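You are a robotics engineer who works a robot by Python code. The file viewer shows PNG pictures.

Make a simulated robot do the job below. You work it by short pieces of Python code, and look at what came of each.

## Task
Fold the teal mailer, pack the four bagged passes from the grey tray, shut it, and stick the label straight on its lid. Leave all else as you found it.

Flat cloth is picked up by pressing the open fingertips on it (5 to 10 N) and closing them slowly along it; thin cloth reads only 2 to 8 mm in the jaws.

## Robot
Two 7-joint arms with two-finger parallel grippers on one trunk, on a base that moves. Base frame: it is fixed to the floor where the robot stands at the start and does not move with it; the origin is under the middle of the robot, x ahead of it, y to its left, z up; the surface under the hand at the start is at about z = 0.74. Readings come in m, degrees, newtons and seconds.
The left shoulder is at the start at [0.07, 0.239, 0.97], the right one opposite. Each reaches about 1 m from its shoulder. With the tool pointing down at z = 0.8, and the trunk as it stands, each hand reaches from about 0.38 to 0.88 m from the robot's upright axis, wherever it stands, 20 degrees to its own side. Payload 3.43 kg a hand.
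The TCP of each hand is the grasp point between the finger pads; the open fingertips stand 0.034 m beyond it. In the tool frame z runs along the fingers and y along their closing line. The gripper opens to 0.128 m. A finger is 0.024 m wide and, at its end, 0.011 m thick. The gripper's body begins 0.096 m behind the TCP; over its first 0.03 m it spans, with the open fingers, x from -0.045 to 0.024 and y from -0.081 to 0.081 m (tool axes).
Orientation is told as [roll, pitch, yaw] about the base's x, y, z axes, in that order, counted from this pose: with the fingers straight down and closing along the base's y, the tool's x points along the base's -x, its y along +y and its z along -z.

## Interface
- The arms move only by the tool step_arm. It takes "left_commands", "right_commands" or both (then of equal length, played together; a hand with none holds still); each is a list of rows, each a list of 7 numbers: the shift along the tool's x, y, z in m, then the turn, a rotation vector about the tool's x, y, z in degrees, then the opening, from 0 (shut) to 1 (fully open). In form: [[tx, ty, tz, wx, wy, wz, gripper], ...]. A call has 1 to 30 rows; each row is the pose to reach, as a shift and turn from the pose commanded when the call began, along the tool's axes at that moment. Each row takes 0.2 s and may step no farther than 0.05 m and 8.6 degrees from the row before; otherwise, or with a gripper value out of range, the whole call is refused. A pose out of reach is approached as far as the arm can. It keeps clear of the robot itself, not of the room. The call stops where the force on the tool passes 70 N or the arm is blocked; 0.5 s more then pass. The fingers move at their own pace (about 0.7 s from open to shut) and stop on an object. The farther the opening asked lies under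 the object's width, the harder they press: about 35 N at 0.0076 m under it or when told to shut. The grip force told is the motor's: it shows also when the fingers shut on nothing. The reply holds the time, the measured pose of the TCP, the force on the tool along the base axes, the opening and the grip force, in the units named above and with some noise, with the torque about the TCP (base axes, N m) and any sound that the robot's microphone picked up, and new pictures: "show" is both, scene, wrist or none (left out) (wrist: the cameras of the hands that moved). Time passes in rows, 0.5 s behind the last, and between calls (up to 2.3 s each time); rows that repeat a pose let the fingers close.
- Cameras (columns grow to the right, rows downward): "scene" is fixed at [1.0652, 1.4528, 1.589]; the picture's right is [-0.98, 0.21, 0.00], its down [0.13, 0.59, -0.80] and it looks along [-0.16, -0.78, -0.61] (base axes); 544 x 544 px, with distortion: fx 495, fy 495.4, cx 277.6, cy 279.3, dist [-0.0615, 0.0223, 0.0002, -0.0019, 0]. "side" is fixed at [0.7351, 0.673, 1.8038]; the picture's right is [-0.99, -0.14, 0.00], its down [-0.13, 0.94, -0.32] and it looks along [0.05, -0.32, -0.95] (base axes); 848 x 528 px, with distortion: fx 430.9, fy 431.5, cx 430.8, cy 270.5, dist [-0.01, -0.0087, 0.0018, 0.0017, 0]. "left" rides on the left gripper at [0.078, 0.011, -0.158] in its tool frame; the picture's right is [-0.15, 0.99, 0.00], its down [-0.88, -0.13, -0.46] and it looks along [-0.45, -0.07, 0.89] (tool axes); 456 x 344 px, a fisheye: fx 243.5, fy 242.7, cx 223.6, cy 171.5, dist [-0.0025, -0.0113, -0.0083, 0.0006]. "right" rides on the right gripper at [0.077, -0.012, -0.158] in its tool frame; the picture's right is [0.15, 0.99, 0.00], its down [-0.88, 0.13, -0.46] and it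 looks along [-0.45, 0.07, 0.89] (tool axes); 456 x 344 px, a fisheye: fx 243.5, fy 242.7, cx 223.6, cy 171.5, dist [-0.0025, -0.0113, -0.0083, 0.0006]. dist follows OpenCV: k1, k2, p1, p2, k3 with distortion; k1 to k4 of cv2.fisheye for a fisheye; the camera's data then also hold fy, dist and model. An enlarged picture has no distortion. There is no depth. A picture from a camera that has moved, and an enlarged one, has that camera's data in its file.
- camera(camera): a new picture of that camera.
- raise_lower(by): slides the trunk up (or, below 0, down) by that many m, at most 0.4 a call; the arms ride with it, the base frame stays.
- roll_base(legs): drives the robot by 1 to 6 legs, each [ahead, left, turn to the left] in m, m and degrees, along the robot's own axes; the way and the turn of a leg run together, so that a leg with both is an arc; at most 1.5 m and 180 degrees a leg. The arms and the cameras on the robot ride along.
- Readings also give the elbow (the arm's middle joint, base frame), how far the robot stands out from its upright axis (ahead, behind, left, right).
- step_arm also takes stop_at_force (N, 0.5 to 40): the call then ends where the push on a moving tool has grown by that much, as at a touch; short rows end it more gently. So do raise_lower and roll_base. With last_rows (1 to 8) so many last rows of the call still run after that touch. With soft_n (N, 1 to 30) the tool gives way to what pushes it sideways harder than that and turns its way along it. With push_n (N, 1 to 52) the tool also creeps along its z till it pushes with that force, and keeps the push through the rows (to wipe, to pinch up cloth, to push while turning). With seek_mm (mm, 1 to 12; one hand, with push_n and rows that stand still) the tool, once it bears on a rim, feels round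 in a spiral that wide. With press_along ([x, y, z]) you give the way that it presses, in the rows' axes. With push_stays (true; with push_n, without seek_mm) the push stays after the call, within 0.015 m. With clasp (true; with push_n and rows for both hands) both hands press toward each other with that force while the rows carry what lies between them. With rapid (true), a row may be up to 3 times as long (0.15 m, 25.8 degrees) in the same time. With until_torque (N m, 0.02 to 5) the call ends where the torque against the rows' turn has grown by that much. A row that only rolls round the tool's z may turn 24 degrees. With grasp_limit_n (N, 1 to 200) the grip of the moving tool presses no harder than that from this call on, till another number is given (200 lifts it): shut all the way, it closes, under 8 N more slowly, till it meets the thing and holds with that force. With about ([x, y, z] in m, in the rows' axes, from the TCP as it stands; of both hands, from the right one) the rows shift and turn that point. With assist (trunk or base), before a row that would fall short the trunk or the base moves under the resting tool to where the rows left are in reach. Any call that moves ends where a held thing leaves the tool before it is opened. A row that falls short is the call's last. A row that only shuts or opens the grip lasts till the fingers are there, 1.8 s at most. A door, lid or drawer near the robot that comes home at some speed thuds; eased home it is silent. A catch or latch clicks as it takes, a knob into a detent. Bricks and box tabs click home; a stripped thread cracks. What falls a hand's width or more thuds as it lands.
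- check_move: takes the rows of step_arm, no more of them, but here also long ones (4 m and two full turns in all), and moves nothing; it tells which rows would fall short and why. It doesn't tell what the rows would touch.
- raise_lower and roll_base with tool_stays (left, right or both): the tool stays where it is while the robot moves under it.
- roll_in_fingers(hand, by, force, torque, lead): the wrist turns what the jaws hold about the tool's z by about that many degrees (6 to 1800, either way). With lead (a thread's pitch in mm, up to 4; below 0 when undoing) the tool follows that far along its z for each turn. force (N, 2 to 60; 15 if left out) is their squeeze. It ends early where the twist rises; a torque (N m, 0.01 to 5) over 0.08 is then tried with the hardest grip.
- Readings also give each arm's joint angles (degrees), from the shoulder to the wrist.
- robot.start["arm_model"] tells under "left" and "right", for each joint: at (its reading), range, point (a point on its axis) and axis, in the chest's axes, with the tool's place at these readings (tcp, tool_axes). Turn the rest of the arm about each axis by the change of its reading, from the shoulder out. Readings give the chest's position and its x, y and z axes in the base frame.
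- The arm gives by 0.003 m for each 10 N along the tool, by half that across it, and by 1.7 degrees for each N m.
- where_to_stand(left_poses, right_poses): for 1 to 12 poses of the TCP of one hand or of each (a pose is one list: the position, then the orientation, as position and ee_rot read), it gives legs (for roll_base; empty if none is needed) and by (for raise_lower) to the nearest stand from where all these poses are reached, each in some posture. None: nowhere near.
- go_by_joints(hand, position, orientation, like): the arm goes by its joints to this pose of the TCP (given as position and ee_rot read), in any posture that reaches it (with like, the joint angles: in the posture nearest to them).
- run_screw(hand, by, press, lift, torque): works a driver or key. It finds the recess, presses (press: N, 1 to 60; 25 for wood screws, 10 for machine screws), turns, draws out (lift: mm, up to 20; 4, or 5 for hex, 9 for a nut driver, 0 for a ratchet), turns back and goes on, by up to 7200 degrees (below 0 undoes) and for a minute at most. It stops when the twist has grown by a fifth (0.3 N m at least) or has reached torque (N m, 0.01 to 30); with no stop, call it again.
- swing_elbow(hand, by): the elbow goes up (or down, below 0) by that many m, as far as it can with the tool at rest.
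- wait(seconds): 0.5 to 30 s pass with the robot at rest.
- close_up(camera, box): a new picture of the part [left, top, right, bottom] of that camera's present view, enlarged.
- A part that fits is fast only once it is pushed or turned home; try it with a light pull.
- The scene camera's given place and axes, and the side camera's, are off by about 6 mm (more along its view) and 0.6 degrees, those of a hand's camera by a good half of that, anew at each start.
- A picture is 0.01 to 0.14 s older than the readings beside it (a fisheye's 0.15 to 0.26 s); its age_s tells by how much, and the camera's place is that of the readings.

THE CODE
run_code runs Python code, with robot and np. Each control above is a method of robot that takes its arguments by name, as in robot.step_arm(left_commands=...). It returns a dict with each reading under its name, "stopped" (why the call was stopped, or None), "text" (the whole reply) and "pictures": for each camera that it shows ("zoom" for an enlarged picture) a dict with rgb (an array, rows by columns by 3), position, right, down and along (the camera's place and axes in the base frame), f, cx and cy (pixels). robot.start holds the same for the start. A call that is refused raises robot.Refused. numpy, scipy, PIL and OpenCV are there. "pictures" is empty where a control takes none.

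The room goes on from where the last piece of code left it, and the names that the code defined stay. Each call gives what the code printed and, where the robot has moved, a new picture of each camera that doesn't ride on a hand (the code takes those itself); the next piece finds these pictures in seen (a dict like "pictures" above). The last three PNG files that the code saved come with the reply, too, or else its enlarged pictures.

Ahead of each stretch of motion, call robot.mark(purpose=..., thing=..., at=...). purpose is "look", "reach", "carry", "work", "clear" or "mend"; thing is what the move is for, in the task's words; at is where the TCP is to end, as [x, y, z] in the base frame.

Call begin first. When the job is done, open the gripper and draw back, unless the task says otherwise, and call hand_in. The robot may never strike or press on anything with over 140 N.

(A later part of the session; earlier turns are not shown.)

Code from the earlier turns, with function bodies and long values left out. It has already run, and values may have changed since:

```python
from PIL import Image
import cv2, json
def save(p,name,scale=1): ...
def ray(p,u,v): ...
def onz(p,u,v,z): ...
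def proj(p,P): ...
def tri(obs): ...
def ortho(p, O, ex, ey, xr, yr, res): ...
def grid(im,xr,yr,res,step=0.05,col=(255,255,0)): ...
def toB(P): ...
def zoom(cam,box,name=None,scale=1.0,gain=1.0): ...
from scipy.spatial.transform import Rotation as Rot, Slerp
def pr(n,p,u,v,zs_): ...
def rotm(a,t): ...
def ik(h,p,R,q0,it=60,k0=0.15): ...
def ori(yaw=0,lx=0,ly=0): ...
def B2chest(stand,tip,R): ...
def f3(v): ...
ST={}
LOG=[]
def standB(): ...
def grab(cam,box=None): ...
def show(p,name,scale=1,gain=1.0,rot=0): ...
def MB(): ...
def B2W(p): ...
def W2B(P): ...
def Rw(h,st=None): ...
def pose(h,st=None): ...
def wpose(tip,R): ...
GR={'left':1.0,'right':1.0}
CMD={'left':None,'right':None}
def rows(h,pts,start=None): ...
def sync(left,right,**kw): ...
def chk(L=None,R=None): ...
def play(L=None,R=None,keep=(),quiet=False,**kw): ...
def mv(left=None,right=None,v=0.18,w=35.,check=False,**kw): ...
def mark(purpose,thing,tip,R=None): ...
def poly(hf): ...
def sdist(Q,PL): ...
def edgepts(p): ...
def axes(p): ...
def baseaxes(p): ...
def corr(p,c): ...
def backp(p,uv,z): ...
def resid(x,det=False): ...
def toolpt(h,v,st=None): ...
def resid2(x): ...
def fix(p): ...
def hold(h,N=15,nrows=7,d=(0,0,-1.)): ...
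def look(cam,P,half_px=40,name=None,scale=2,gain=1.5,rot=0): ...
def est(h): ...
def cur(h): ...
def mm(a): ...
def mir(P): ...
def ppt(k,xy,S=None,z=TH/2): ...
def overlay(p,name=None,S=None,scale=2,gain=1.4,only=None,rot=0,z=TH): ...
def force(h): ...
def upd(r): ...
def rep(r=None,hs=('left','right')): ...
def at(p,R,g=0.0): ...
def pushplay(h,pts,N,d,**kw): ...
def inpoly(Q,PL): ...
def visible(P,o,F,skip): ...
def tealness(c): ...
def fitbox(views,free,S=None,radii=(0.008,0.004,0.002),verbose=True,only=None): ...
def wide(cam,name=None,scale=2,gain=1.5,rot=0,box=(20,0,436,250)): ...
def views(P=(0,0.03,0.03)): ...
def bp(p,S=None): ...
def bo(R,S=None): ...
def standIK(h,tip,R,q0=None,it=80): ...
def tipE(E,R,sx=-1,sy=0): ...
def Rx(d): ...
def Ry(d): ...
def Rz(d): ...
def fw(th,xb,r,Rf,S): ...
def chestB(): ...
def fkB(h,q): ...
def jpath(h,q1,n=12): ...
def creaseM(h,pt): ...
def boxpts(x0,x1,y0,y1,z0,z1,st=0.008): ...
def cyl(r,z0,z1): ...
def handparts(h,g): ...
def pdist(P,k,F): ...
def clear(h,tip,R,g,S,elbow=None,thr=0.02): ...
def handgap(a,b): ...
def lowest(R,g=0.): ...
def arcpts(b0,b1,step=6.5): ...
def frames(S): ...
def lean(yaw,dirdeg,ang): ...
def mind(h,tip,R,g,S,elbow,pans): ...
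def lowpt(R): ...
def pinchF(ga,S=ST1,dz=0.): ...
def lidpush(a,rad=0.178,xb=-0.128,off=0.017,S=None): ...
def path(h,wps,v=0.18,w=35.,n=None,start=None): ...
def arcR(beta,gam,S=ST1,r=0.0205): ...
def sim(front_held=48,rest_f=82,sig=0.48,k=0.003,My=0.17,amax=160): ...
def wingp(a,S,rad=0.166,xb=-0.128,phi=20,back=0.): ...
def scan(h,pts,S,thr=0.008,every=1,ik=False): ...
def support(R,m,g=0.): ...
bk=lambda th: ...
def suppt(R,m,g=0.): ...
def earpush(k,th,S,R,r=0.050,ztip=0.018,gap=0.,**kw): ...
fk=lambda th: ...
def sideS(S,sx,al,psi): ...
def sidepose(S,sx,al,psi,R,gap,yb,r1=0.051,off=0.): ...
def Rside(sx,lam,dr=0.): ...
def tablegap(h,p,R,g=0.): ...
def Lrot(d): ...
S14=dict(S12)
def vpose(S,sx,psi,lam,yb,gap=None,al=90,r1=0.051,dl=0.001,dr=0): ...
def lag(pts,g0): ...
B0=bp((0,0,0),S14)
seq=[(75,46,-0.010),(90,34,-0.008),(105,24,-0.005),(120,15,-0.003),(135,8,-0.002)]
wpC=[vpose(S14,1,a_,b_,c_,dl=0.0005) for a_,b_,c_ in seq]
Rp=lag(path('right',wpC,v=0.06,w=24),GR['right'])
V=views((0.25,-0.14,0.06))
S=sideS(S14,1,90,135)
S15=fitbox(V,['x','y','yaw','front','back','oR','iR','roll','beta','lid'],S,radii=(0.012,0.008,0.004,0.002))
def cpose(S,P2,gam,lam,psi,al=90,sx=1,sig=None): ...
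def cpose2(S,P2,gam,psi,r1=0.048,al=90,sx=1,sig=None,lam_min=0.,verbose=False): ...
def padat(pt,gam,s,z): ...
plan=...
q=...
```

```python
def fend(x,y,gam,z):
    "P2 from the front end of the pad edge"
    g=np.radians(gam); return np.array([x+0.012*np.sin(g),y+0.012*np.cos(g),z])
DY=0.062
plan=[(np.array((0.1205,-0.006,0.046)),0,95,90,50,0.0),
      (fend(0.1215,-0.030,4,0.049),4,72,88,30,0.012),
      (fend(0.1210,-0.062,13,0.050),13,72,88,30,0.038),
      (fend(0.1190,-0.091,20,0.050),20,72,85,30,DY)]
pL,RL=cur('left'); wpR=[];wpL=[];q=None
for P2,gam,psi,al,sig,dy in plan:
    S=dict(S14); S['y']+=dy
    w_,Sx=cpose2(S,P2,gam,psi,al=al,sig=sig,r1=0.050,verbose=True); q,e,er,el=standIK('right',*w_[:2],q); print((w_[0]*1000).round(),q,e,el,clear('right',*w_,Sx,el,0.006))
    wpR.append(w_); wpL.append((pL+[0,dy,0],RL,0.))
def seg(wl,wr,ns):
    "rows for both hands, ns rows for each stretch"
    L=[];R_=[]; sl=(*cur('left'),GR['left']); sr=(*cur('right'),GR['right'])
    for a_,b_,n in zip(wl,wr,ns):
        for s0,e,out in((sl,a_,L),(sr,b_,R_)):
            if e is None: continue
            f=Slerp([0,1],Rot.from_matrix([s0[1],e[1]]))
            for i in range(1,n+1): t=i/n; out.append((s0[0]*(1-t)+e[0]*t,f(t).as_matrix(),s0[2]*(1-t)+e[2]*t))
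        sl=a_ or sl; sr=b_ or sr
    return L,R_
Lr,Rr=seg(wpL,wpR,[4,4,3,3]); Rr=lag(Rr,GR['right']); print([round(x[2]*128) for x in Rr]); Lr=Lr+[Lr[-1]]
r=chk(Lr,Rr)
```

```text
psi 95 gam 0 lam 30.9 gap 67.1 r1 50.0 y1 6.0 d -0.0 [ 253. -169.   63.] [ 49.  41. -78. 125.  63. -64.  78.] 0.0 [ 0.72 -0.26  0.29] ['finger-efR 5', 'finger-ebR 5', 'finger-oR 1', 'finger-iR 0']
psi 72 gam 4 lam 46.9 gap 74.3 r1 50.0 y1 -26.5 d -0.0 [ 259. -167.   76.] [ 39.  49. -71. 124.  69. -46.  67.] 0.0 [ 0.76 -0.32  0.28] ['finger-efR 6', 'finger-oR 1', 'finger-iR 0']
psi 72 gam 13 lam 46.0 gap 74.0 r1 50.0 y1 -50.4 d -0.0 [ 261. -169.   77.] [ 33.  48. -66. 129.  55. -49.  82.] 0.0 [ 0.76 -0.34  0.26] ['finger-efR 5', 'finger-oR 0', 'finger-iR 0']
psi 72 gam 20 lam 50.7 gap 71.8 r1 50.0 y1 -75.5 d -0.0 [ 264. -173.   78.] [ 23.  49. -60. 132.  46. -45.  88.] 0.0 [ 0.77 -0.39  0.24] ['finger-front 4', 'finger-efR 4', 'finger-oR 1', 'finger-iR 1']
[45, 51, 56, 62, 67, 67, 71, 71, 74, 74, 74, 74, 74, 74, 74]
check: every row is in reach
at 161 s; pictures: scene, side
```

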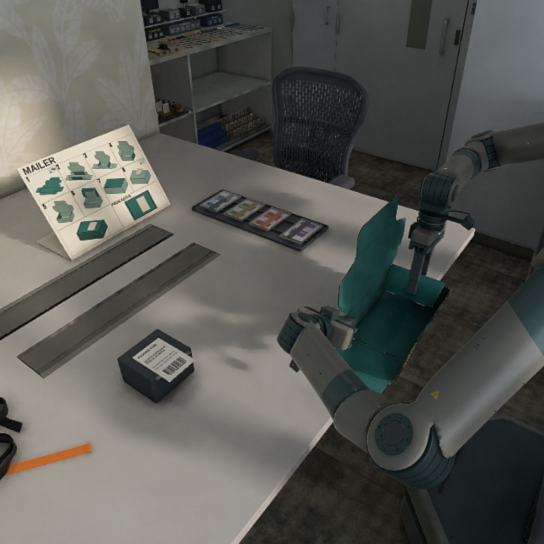

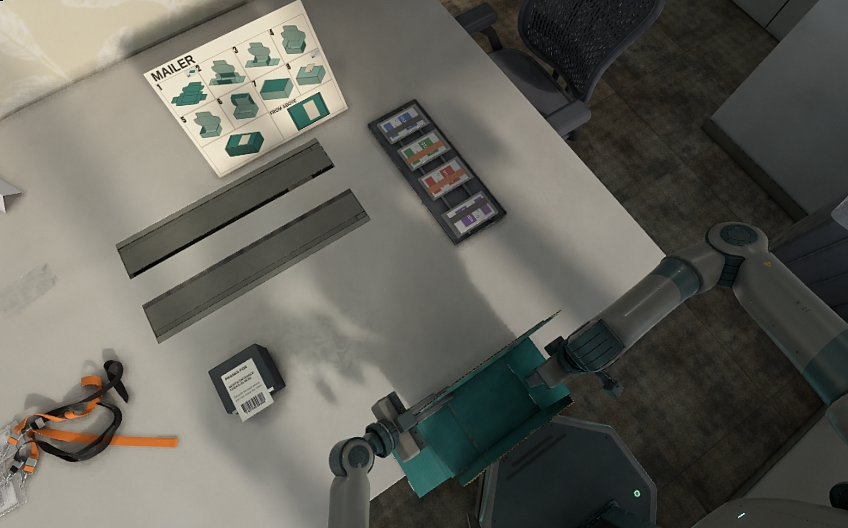

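```python
gs=[56,61,66,66,70,70,74,74,74,74,74,74,74,74]
Rr=[(x[0],x[1],g/128) for x,g in zip(Rr,gs)]; Lr=Lr[:len(Rr)]
mark('mend','right side wall of the teal mailer',*wpR[-1][:2])
r=play(Lr,Rr,keep=['left','right'])
S=dict(S14); S['y']+=DY; S=sideS(S,1,86,72); S.update(sR=30,iR=45,beta=0,roll=0,front=75)
V=views(bp((0.08,0,0.06),S))
S16=fitbox(V,['x','y','yaw','front','back','oR','iR','roll','beta','lid'],S,radii=(0.012,0.008,0.004,0.002))
overlay(V[0],'v0.png',S16,scale=1.3); pz=look('right',bp((0.115,-0.08,0.06),S16),40); overlay(pz,'b.png',S16,gain=2.5); look('scene',bp((0.10,-0.06,0.06),S16),40,'v1.png',scale=2,gain=2.0)
```

```text
t 164.4 stopped: None
  L tip [ 65.  -25.5  40.2] z [ 0.865 -0.013 -0.501] y [ 0.01   1.    -0.009] F [-1.4 -1.   2.3] M [-0.12  0.01 -0.17] w 0.0024 34.8 q [ 31  43 -45  84 111 -64 -82] elb [-0.3  -0.34  0.24]
  R tip [ 264.  -173.8   77.3] z [-0.729  0.256 -0.635] y [-0.598  0.212  0.773] F [1.  0.3 0.5] M [-0.06 -0.02  0.01] w 0.0743 0.5 q [ 30  51 -69 133  42 -42  94] elb [ 0.78 -0.36  0.27]
fit {'x': '159.1(0.2)', 'y': '-104.5(0.1)', 'yaw': '-0.9(0.0)', 'front': '79.1(0.1)', 'back': '87.4(0.2)', 'oR': '78.3(0.2)', 'iR': '50.4(0.4)', 'roll': '0.2(0.1)', 'beta': '-1.6(0.1)', 'lid': '-0.1(0.3)'} n 1555 med 0.94
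at 164 s; pictures: scene, side, v0.png, b.png, v1.png
```

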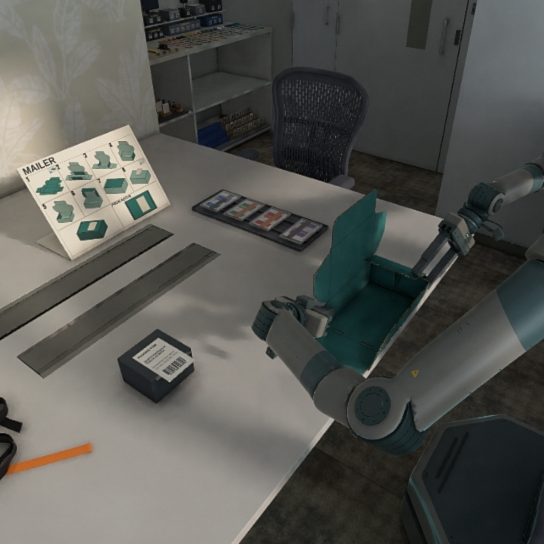

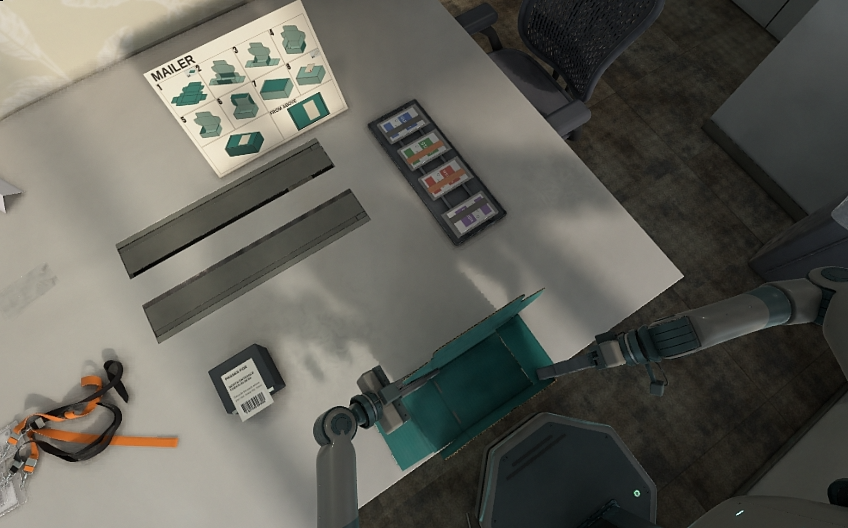

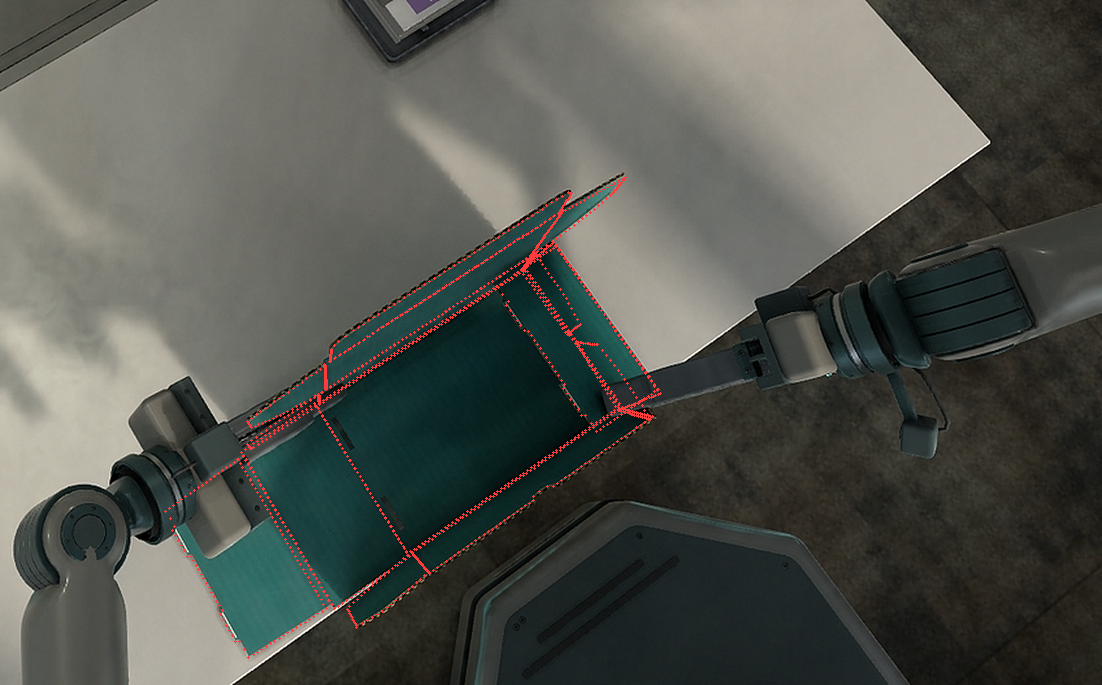

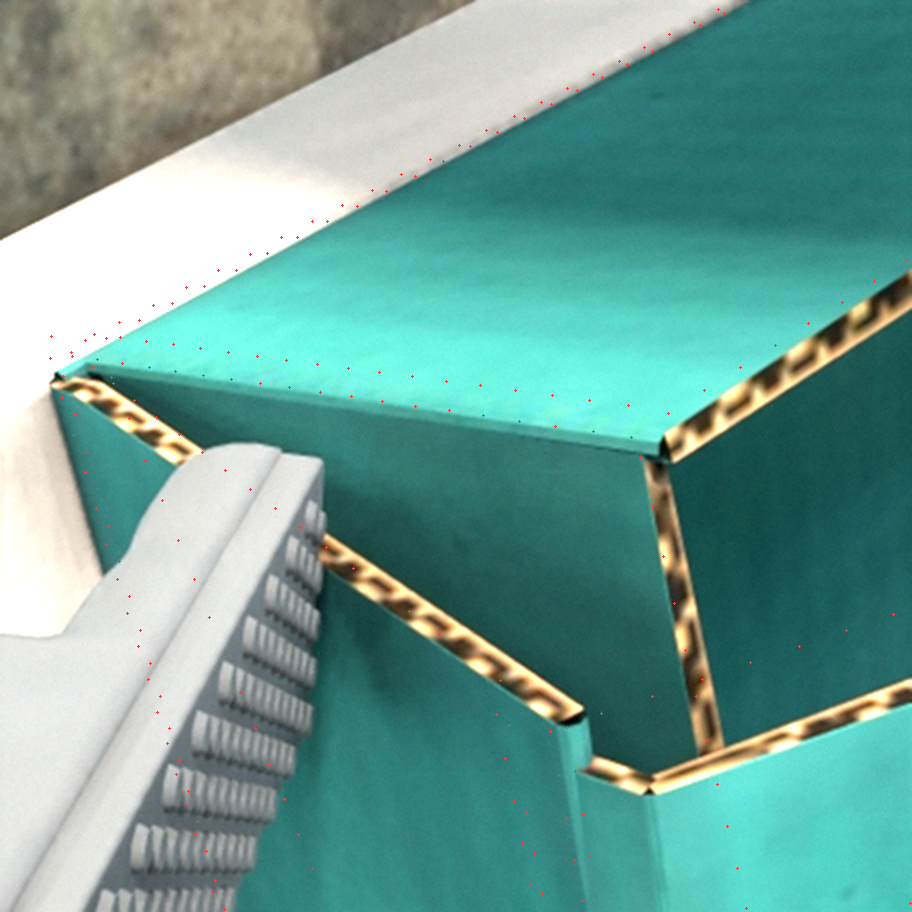

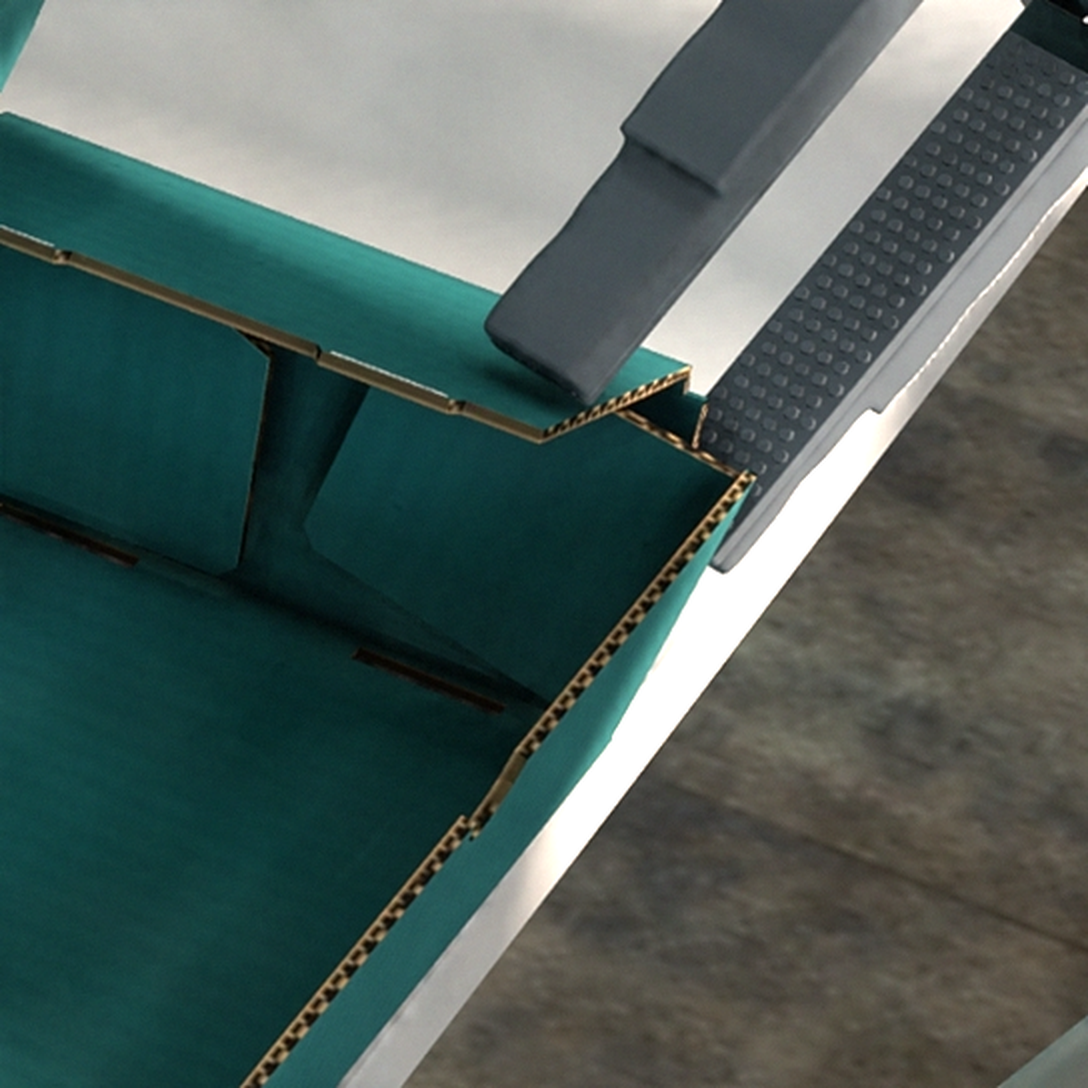

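```python
ps=look('scene',bp((0.10,-0.06,0.06),S16),40); pz2=look('right',bp((0.09,-0.08,0.05),S16),80)
S=dict(S16); S.update(beta=0,roll=0,sR=8,iR=72,x=0.161,y=-0.103,yaw=-0.7)
S17=fitbox(V+[pz2,ps],['x','y','yaw','front','back','oR','sR','iR','efR','ebR'],S,radii=(0.006,0.004,0.002))
S18=fitbox([pz2,V[3]],['x','y','yaw','front','oR','sR','iR'],S17,radii=(0.006,0.004,0.002))
def drawfing(im,p,h,scale=2):
    tip,R=pose(h); w=ST[h+'_grip_width']/2
    for s in(-1,1):
        P=np.array([tip+R@np.array([a_*0.012,s*w,-b_]) for a_,b_ in [(-1,0.05),(-1,0),(1,0),(1,0.05)]]); uv=(proj(p,B2W(P))+0.5)*scale-0.5
        cv2.polylines(im,[uv.round().astype(np.int32)],False,(255,255,0),1)
    return im
im=overlay(pz,None,S18,gain=2.5,z=0.0); Image.fromarray(drawfing(im,pz,'right')).save('b.png')
im=overlay(ps,None,S17,gain=2.0,z=0.003); Image.fromarray(drawfing(im,ps,'right')).save('c.png')
def inbox(P,S): R,t=frames(S)['base']; return ((np.array(P)-t)@R*1000).round(1)
tip,R=pose('right'); w=ST['right_grip_width']/2
for S in (S17,S18):
    print('pad edge',[inbox(tip+R@np.array([a_*0.012,-w,0]),S) for a_ in(1,-1)],'corner',inbox(ppt('front',(0.1155,-0.076-0.05),S,0.0),S),'wall edge',inbox(ppt('oR',(0.1175+0.05,-0.0773),S,0.0),S))
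```

```text
fit {'x': '160.1(0.1)', 'y': '-104.6(0.1)', 'yaw': '-0.9(0.0)', 'front': '78.0(0.1)', 'back': '89.0(0.0)', 'oR': '82.4(0.2)', 'sR': '-30.5(3.6)', 'iR': '108.3(3.4)', 'efR': '85.6(0.6)', 'ebR': '89.7(0.5)'} n 1965 med 1.15
fit {'x': '160.9(0.2)', 'y': '-106.5(0.1)', 'yaw': '-0.8(0.1)', 'front': '80.1(0.2)', 'oR': '81.5(0.5)', 'sR': '-14.7(10.3)', 'iR': '91.6(9.9)'} n 650 med 1.02
pad edge [array([123.6, -86.5,  48.6]), array([131.2, -63.7,  48.6])] corner [115.5 -87.9  50.1] wall edge [125.6 -77.3  50.9]
pad edge [array([122.6, -84.7,  48.6]), array([130.2, -62. ,  48.6])] corner [115.5 -86.1  50.5] wall edge [126.4 -77.3  50.7]
at 164 s; pictures: b.png, c.png
```

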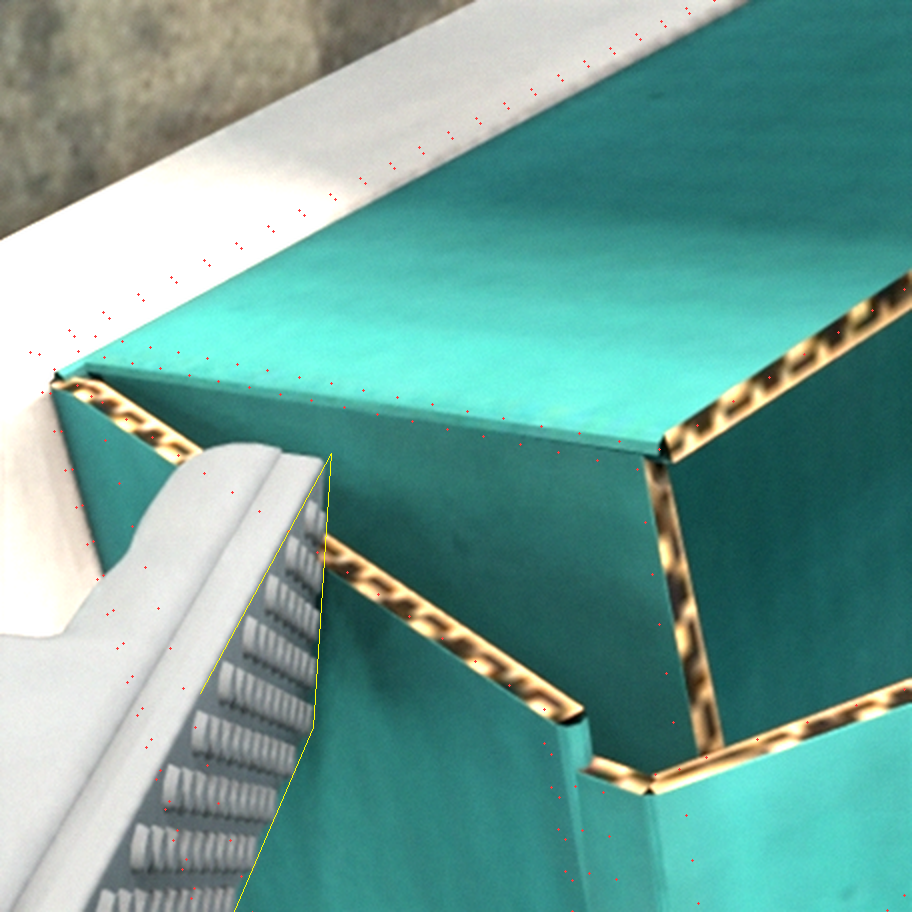

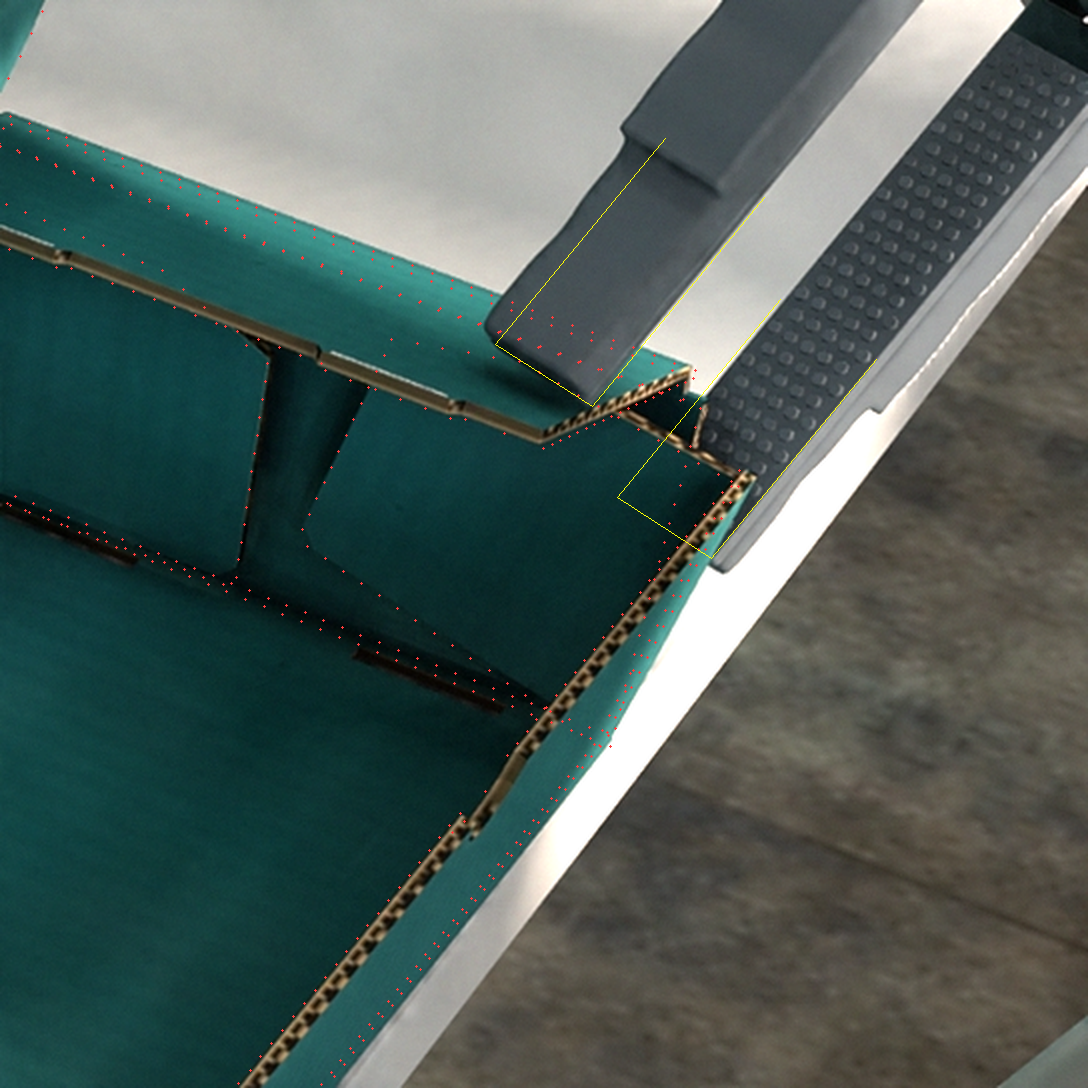

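```python
S19=dict(S14); S19.update(x=0.1607,y=-0.1052,yaw=-0.8,front=78)
plan=[(fend(0.1190,-0.0935,21,0.050),21,76,85,12),
      (padat((0.1145,-0.088),23,-0.006,0.050),23,76,89,12),
      (padat((0.1145,-0.083),34,-0.006,0.050),34,76,90,12),
      (padat((0.1145,-0.0785),50,-0.005,0.050),50,78,90,12)]
wpR=[];q=None
for P2,gam,psi,al,sig in plan:
    w_,Sx=cpose2(S19,P2,gam,psi,al=al,sig=sig,r1=0.054,verbose=True); q,e,er,el=standIK('right',*w_[:2],q); print((w_[0]*1000).round(),q,e,el,clear('right',*w_,Sx,el,0.006))
    wpR.append(w_)
_,Rr=seg([None]*4,wpR,[2,2,3,4]); Rr=lag(Rr,GR['right']); print([round(x[2]*128) for x in Rr]); r=chk(None,Rr)
if 'every row' in r['text']:
    mark('work','front wall of the teal mailer',*wpR[-1][:2])
    r=play(R=Rr,keep=['right']); rep(None,['left'])
    S=sideS(S19,1,90,78); S.update(sR=10,iR=68,front=87)
    V=views(bp((0.08,0,0.06),S))
    S20=fitbox(V,['x','y','yaw','front','back','oR','iR','lid'],S,radii=(0.008,0.004,0.002))
    pz=look('right',bp((0.115,-0.08,0.06),S20),40,'b.png',gain=2.5); look('scene',bp((0.10,-0.06,0.06),S20),40,'c.png',scale=2,gain=2.0)
```

```text
psi 76 gam 21 lam 47.7 gap 73.2 r1 54.0 y1 -75.8 d 0.0 [ 260. -180.   77.] [ 26.  48. -63. 134.  39. -50.  96.] 0.0 [ 0.76 -0.37  0.24] ['finger-front 5', 'finger-efR 6', 'finger-oR 2', 'finger-iR 1']
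psi 76 gam 23 lam 45.3 gap 71.4 r1 54.0 y1 -73.9 d 0.0 [ 253. -179.   75.] [ 23.  44. -60. 135.  38. -58.  97.] 0.0 [ 0.74 -0.38  0.21] ['finger-front 0', 'finger-efR 0', 'finger-oR -1', 'finger-iR 1']
psi 76 gam 34 lam 41.4 gap 75.4 r1 54.0 y1 -56.3 d -0.0 [ 254. -169.   75.] [ 18.  37. -54. 138.  28. -72. 106.] 0.0 [ 0.7  -0.39  0.18] ['finger-front 0', 'finger-efR -1', 'finger-oR -1', 'finger-iR 0']
psi 78 gam 50 lam 34.2 gap 85.4 r1 54.0 y1 -28.9 d 0.0 [ 256. -155.   74.] [ 17.  26. -51. 138.  18. -93. 117.] 0.0 [ 0.63 -0.39  0.14] ['finger-front -1', 'finger-efR -1', 'finger-oR -1', 'finger-iR 0']
[74, 74, 74, 74, 74, 74, 74, 74, 78, 78, 83, 83]
check: every row is in reach
t 167.1 stopped: None
  R tip [ 255.8 -156.4   73.1] z [-0.352  0.433 -0.83 ] y [-0.526  0.642  0.558] F [ 2.1 -2.4 -0.2] M [-0.05 -0.07  0.  ] w 0.0828 1.2 q [ 26  31 -63 139  20 -90 128] elb [ 0.66 -0.34  0.17]
  L tip [ 63.9 -23.   41.4] z [ 0.866 -0.003 -0.5  ] y [ 0.001  1.    -0.005] F [-2.6  1.9  3. ] M [-0.01  0.09  0.06] w 0.0024 35.4 q [ 30  43 -45  85 111 -64 -82] elb [-0.3  -0.33  0.24]
fit {'x': '160.3(0.1)', 'y': '-100.8(0.1)', 'yaw': '0.2(0.0)', 'front': '81.2(0.2)', 'back': '88.7(0.3)', 'oR': '82.1(0.2)', 'iR': '80.4(0.4)', 'lid': '0.5(0.3)'} n 1674 med 1.02
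at 167 s; pictures: scene, side, b.png, c.png
```

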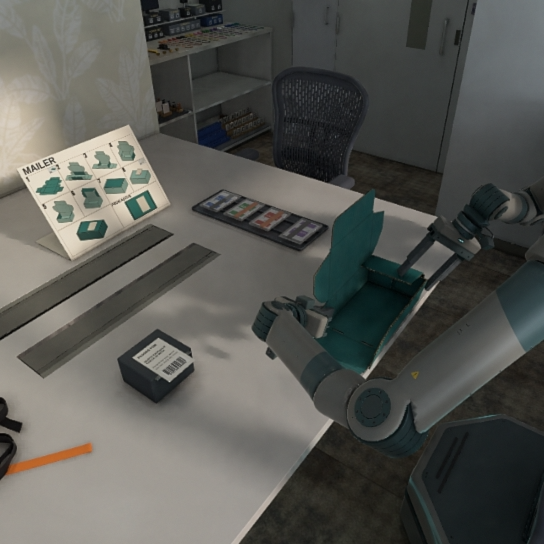

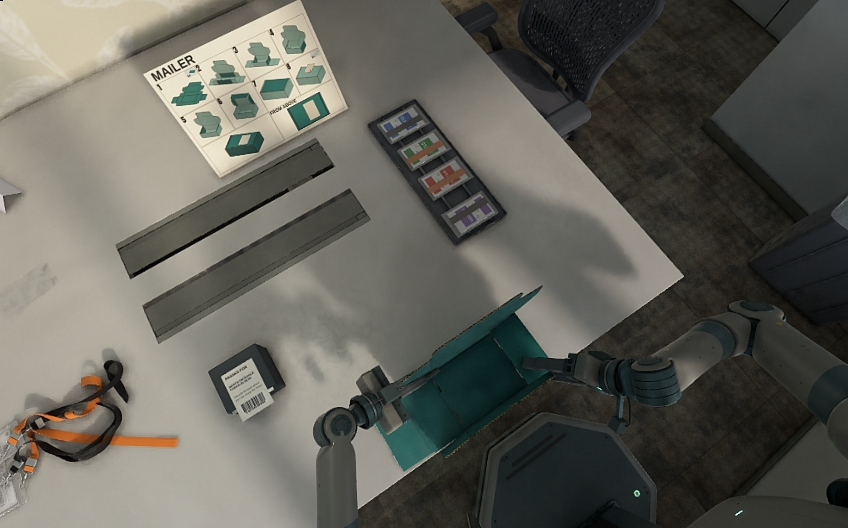

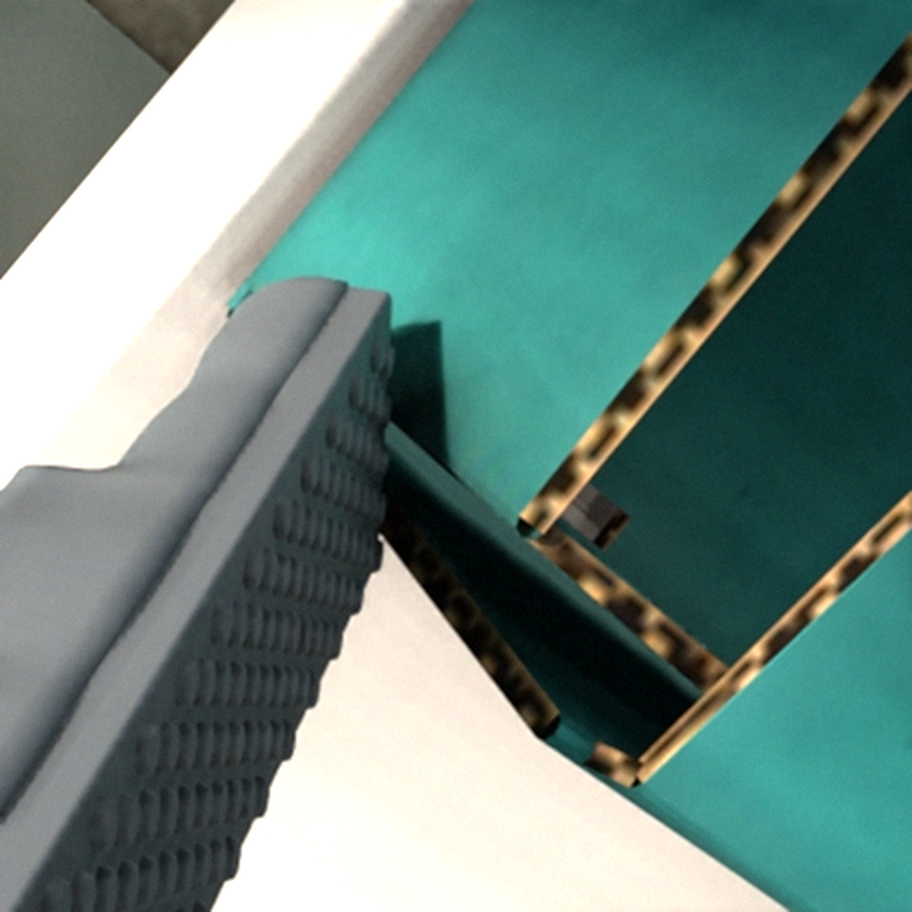

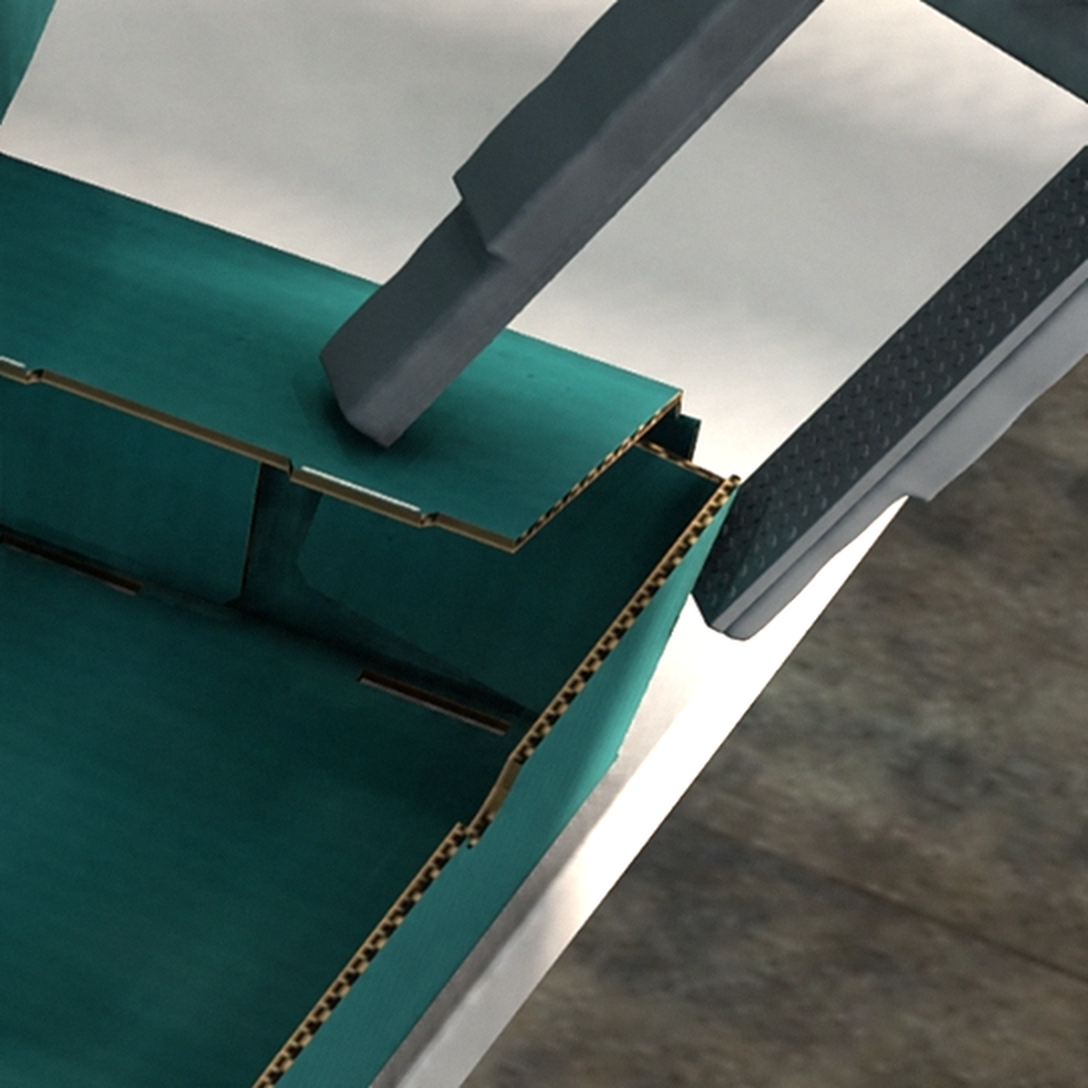

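```python
P2=padat((0.1145,-0.0785),50,-0.005,0.050); g_=np.radians(50)
edge=P2[:2]+0.006*np.array([np.sin(g_),np.cos(g_)])+[-0.0075,0.002]
P2n=padat(edge,54,0.006,0.050)
w_,Sx=cpose2(S19,P2n,54,84,al=90,sig=12,r1=0.050,verbose=True); print(standIK('right',*w_[:2]),w_[2]*128)
Rr=path('right',[w_],v=0.02,w=10); Rr=lag(Rr,GR['right']); print([round(x[2]*128) for x in Rr]); r=chk(None,Rr)
if 'every row' in r['text']:
    r=play(R=Rr,keep=['right']); rep(None,['left'])
    S=dict(S20); S.update(oR=89,iR=74,front=86)
    V=views(bp((0.08,0,0.06),S))
    S21=fitbox(V,['x','y','yaw','front','back','oR','iR','lid'],S,radii=(0.008,0.004,0.002))
    pz=look('right',bp((0.115,-0.08,0.06),S21),40,'b.png',gain=2.5); look('scene',bp((0.10,-0.06,0.06),S21),40,'c.png',scale=2,gain=2.0)
```

```text
psi 84 gam 54 lam 35.9 gap 71.8 r1 50.0 y1 -33.0 d 0.0 (array([ 16.,  26., -54., 139.,  13., -92., 121.]), np.float64(0.0), np.float64(0.0), array([ 0.63, -0.39,  0.13])) 71.784341478777
[83, 79, 75, 72]
check: every row is in reach
t 168.6 stopped: None
  R tip [ 254.4 -156.9   68.7] z [-0.325  0.474 -0.818] y [-0.472  0.668  0.575] F [ 3.5 -1.9 -0.6] M [-0.1  -0.15 -0.02] w 0.0723 1.9 q [ 24  30 -63 140  14 -92 131] elb [ 0.65 -0.35  0.16]
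  L tip [ 61.5 -22.1  40.6] z [ 0.866  0.004 -0.5  ] y [-0.005  1.    -0.001] F [-2.8  2.4  2.1] M [0.1  0.1  0.21] w 0.0024 34.5 q [ 30  43 -45  85 111 -64 -82] elb [-0.3  -0.33  0.24]
fit {'x': '159.6(0.1)', 'y': '-99.1(0.1)', 'yaw': '0.6(0.0)', 'front': '86.8(0.1)', 'back': '89.7(0.2)', 'oR': '87.8(0.2)', 'iR': '79.4(0.4)', 'lid': '-0.5(0.3)'} n 1659 med 0.97
at 169 s; pictures: scene, side, b.png, c.png
```

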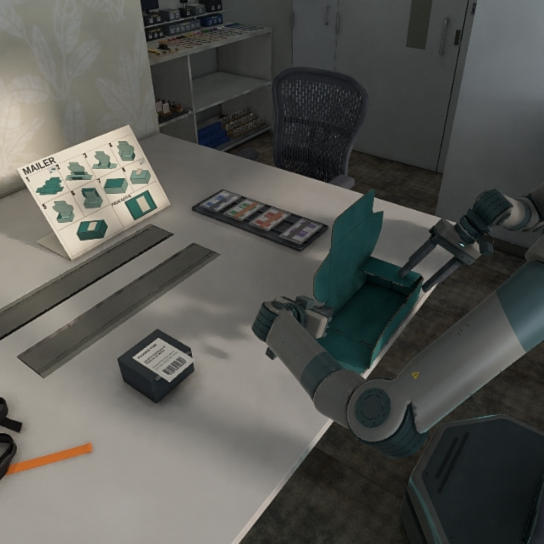

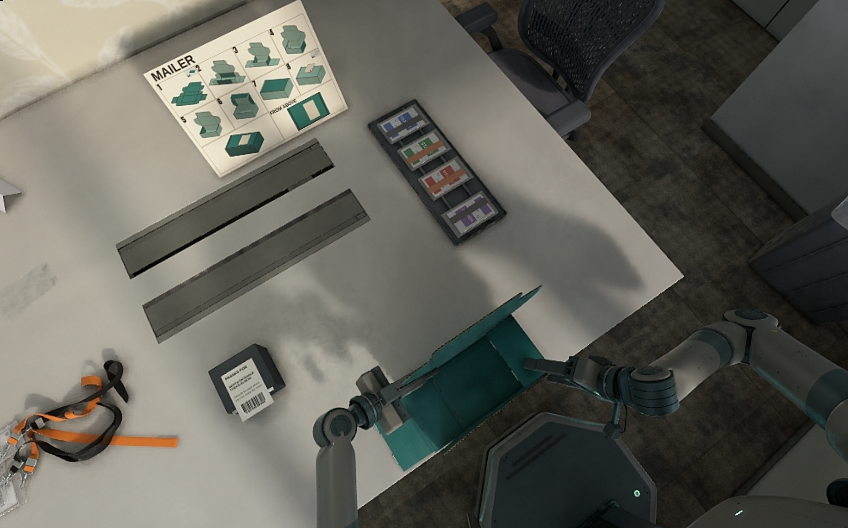

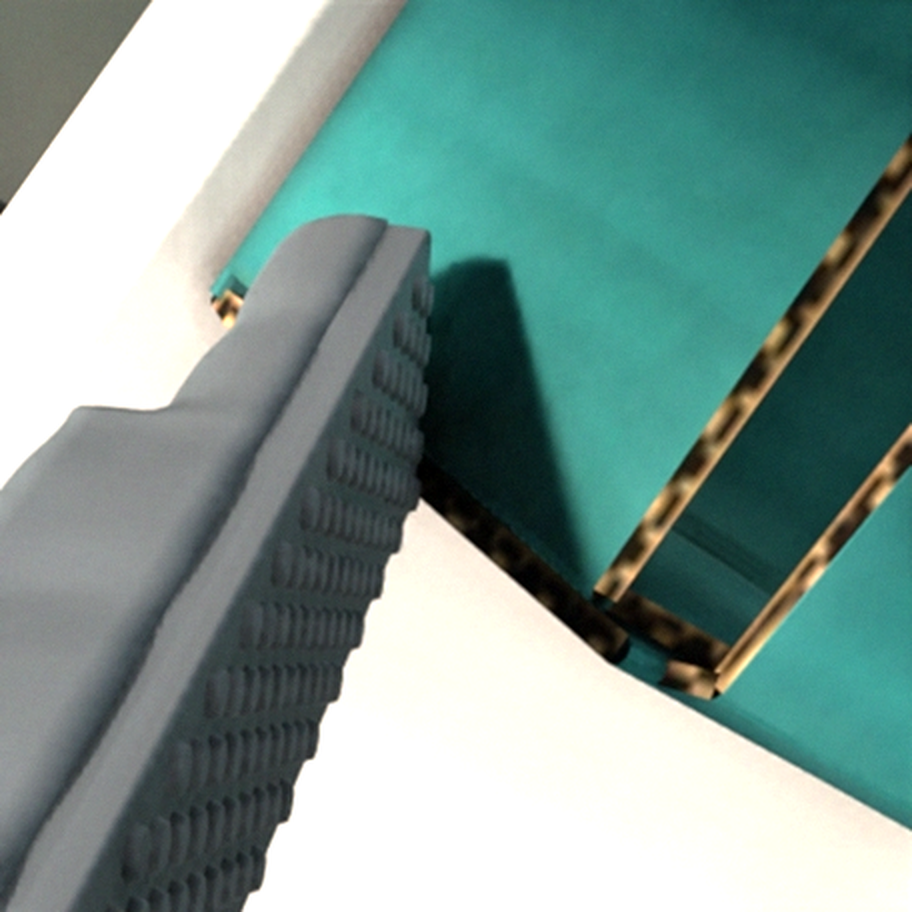

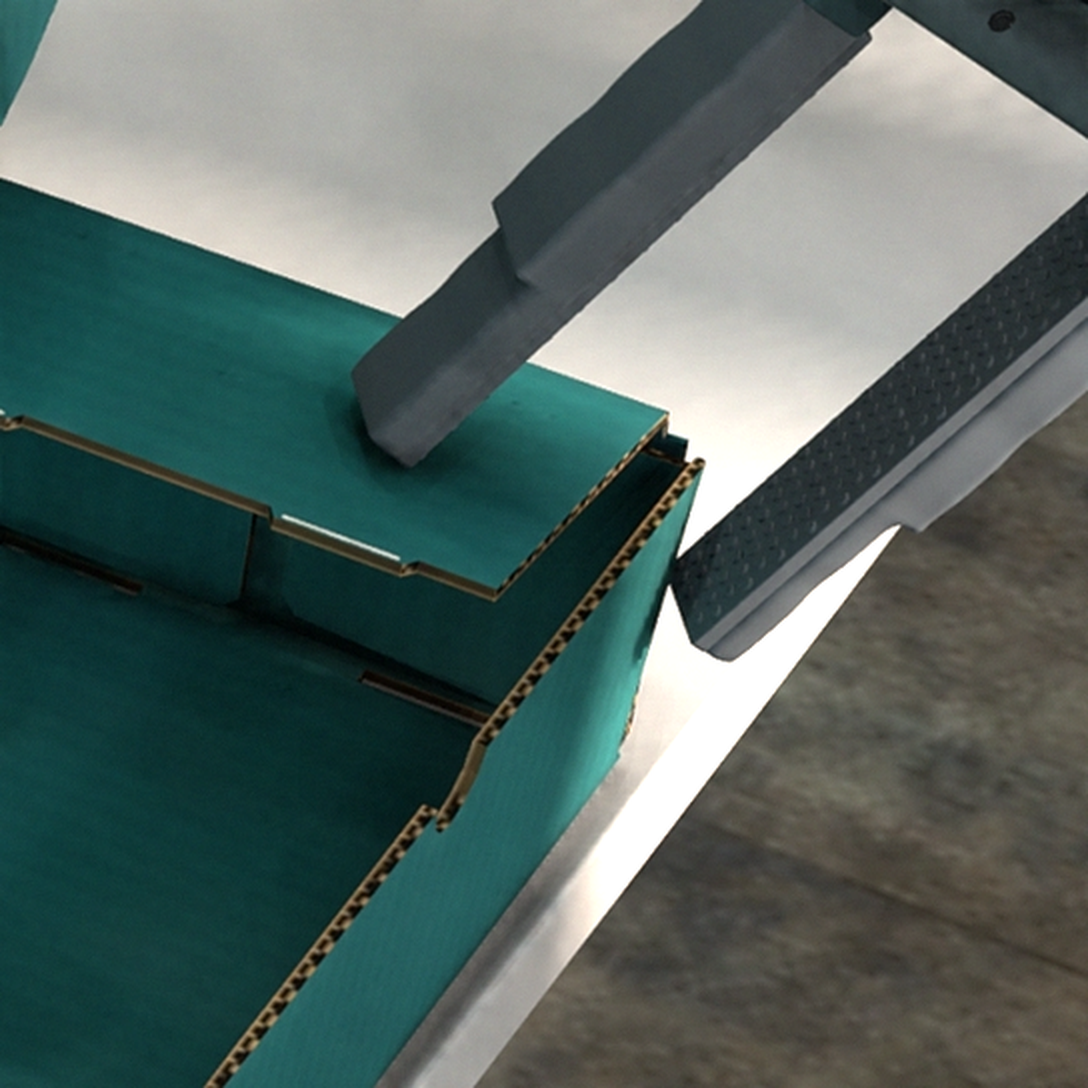

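```python
tc,Rc_=CMD['right']; gp=GR['right']*0.128
E=tc-Rc_[:,1]*gp/2-0.008*Rc_[:,0]; Eb=inbox(E,S21)/1000; print(Eb, np.degrees(np.arctan2(Rc_[1,1],-Rc_[0,1]))+S21['yaw'])
plan=[(53,100,14,0.050),(51,118,18,0.049),(49,135,25,0.048),(47,148,40,0.046)]
wpR=[];q=None
for gam,psi,sig,z_ in plan:
    w_,Sx=cpose2(S21,padat(Eb[:2],gam,0.008,z_),gam,psi,al=89,sig=sig,r1=0.050,lam_min=2.,verbose=True); q,e,er,el=standIK('right',*w_[:2],q); print((w_[0]*1000).round(),q,e,el,clear('right',*w_,Sx,el,0.006))
    wpR.append(w_)
_,Rr=seg([None]*4,wpR,[4,3,3,3]); Rr=lag(Rr,GR['right']); print([round(x[2]*128) for x in Rr]); r=chk(None,Rr)
```

```text
[ 0.1163 -0.0773  0.05  ] 55.44950265266365
psi 100 gam 53 lam 18.7 gap 90.5 r1 50.0 y1 -6.4 d -0.0 [ 244. -146.   64.] [  39.   24.  -67.  129.   36. -101.  134.] 0.0 [ 0.61 -0.26  0.2 ] ['finger-front -1', 'finger-efR -1', 'finger-oR 0', 'finger-iR 0']
psi 118 gam 51 lam 11.1 gap 77.0 r1 50.0 y1 -16.1 d -0.0 [ 247. -151.   56.] [ 48.  24. -76. 125.  47. -99. 139.] 0.0 [ 0.61 -0.21  0.25] ['finger-front -1', 'finger-efR -1', 'finger-oR 0', 'finger-sR 6', 'finger-iR 0']
psi 135 gam 49 lam 3.1 gap 60.9 r1 50.0 y1 -28.8 d -0.0 [ 251. -158.   50.] [ 58.  23. -85. 120.  58. -95. 142.] 0.0 [ 0.6  -0.18  0.29] ['finger-front -1', 'finger-efR -1', 'finger-oR 0', 'finger-sR 2', 'finger-iR 0']
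psi 148 gam 47 lam 2.0 gap 43.7 r1 44.7 y1 -42.7 d 0.0 [ 256. -165.   47.] [ 60.  23. -89. 120.  60. -93. 142.] 0.0 [ 0.6  -0.17  0.31] ['finger-front -1', 'finger-efR -1', 'finger-oR -1', 'finger-sR 1', 'finger-iR 0']
[72, 76, 81, 86, 91, 86, 81, 77, 72, 66, 61, 55, 49, 44]
check: every row is in reach
at 169 s; pictures: scene, side
```

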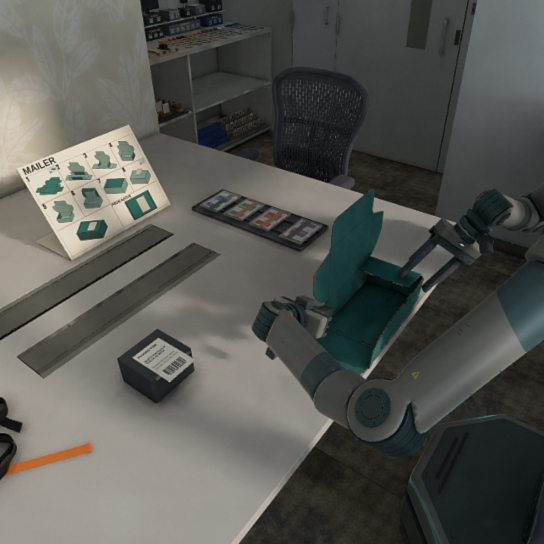

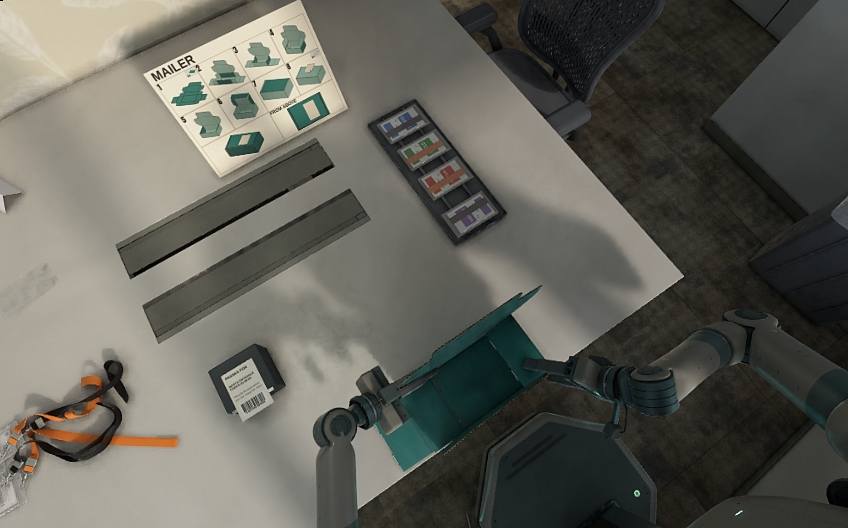

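```python
def cfix(S,P2,gam,lam,gap,sx=1):
    R=frames(S)['base'][0]@Rz(-sx*gam)@ori(0,sx*lam,0); return bp(P2,S)+sx*R[:,1]*gap/2,R,gap/0.128
w1=[cfix(S21,padat(Eb[:2],g_,0.008,0.050),g_,l_,gp) for g_,l_ in [(54,28),(52.5,19),(51,11)]]
_,Rr=seg([None]*3,w1,[2,2,2])
mark('work','right inner wall of the teal mailer',*wpR[-1][:2])
r=play(R=Rr,keep=['right'])
if np.linalg.norm(force('right'))<9 and ST['right_gripper_force']<10:
    _,Rr=seg([None]*2,wpR[2:],[3,3]); Rr=lag(Rr,GR['right']); r=play(R=Rr,keep=['right'])
rep(None,['left'])
S=dict(S21); S.update(oR=89,sR=35,iR=112,front=87)
V=views(bp((0.08,0,0.06),S))
S22=fitbox(V,['x','y','yaw','front','back','oR','iR','lid'],S,radii=(0.008,0.004,0.002))
pz=look('right',bp((0.105,-0.07,0.06),S22),40,'b.png',gain=2.5); look('scene',bp((0.10,-0.02,0.05),S22),45,'c.png',scale=2,gain=2.0)
```

```text
t 170.4 stopped: None
  R tip [ 247.9 -154.8   56.2] z [-0.113  0.148 -0.983] y [-0.626  0.758  0.186] F [ 3.3 -3.1  0.5] M [-0.04 -0.08 -0.02] w 0.0724 2.5 q [  39   22  -66  126   41 -108  132] elb [ 0.59 -0.25  0.2 ]
t 173.0 stopped: None
  R tip [ 254.5 -165.8   46.2] z [-0.019  0.03  -0.999] y [-0.69   0.722  0.035] F [-0.9 -0.5  1.5] M [0.01 0.03 0.02] w 0.0444 0.9 q [  49   22  -77  121   53 -104  136] elb [ 0.59 -0.2   0.25]
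  L tip [ 63.2 -24.1  39.9] z [ 0.866 -0.    -0.5  ] y [-0.003  1.    -0.005] F [1.2 0.8 3.3] M [0.01 0.19 0.24] w 0.0024 35.2 q [ 30  43 -45  85 111 -63 -82] elb [-0.29 -0.33  0.24]
fit {'x': '161.3(0.1)', 'y': '-101.4(0.1)', 'yaw': '0.7(0.0)', 'front': '92.6(0.1)', 'back': '88.8(0.2)', 'oR': '84.0(0.2)', 'iR': '109.1(0.6)', 'lid': '0.2(0.3)'} n 1465 med 1.2
at 173 s; pictures: scene, side, b.png, c.png
```

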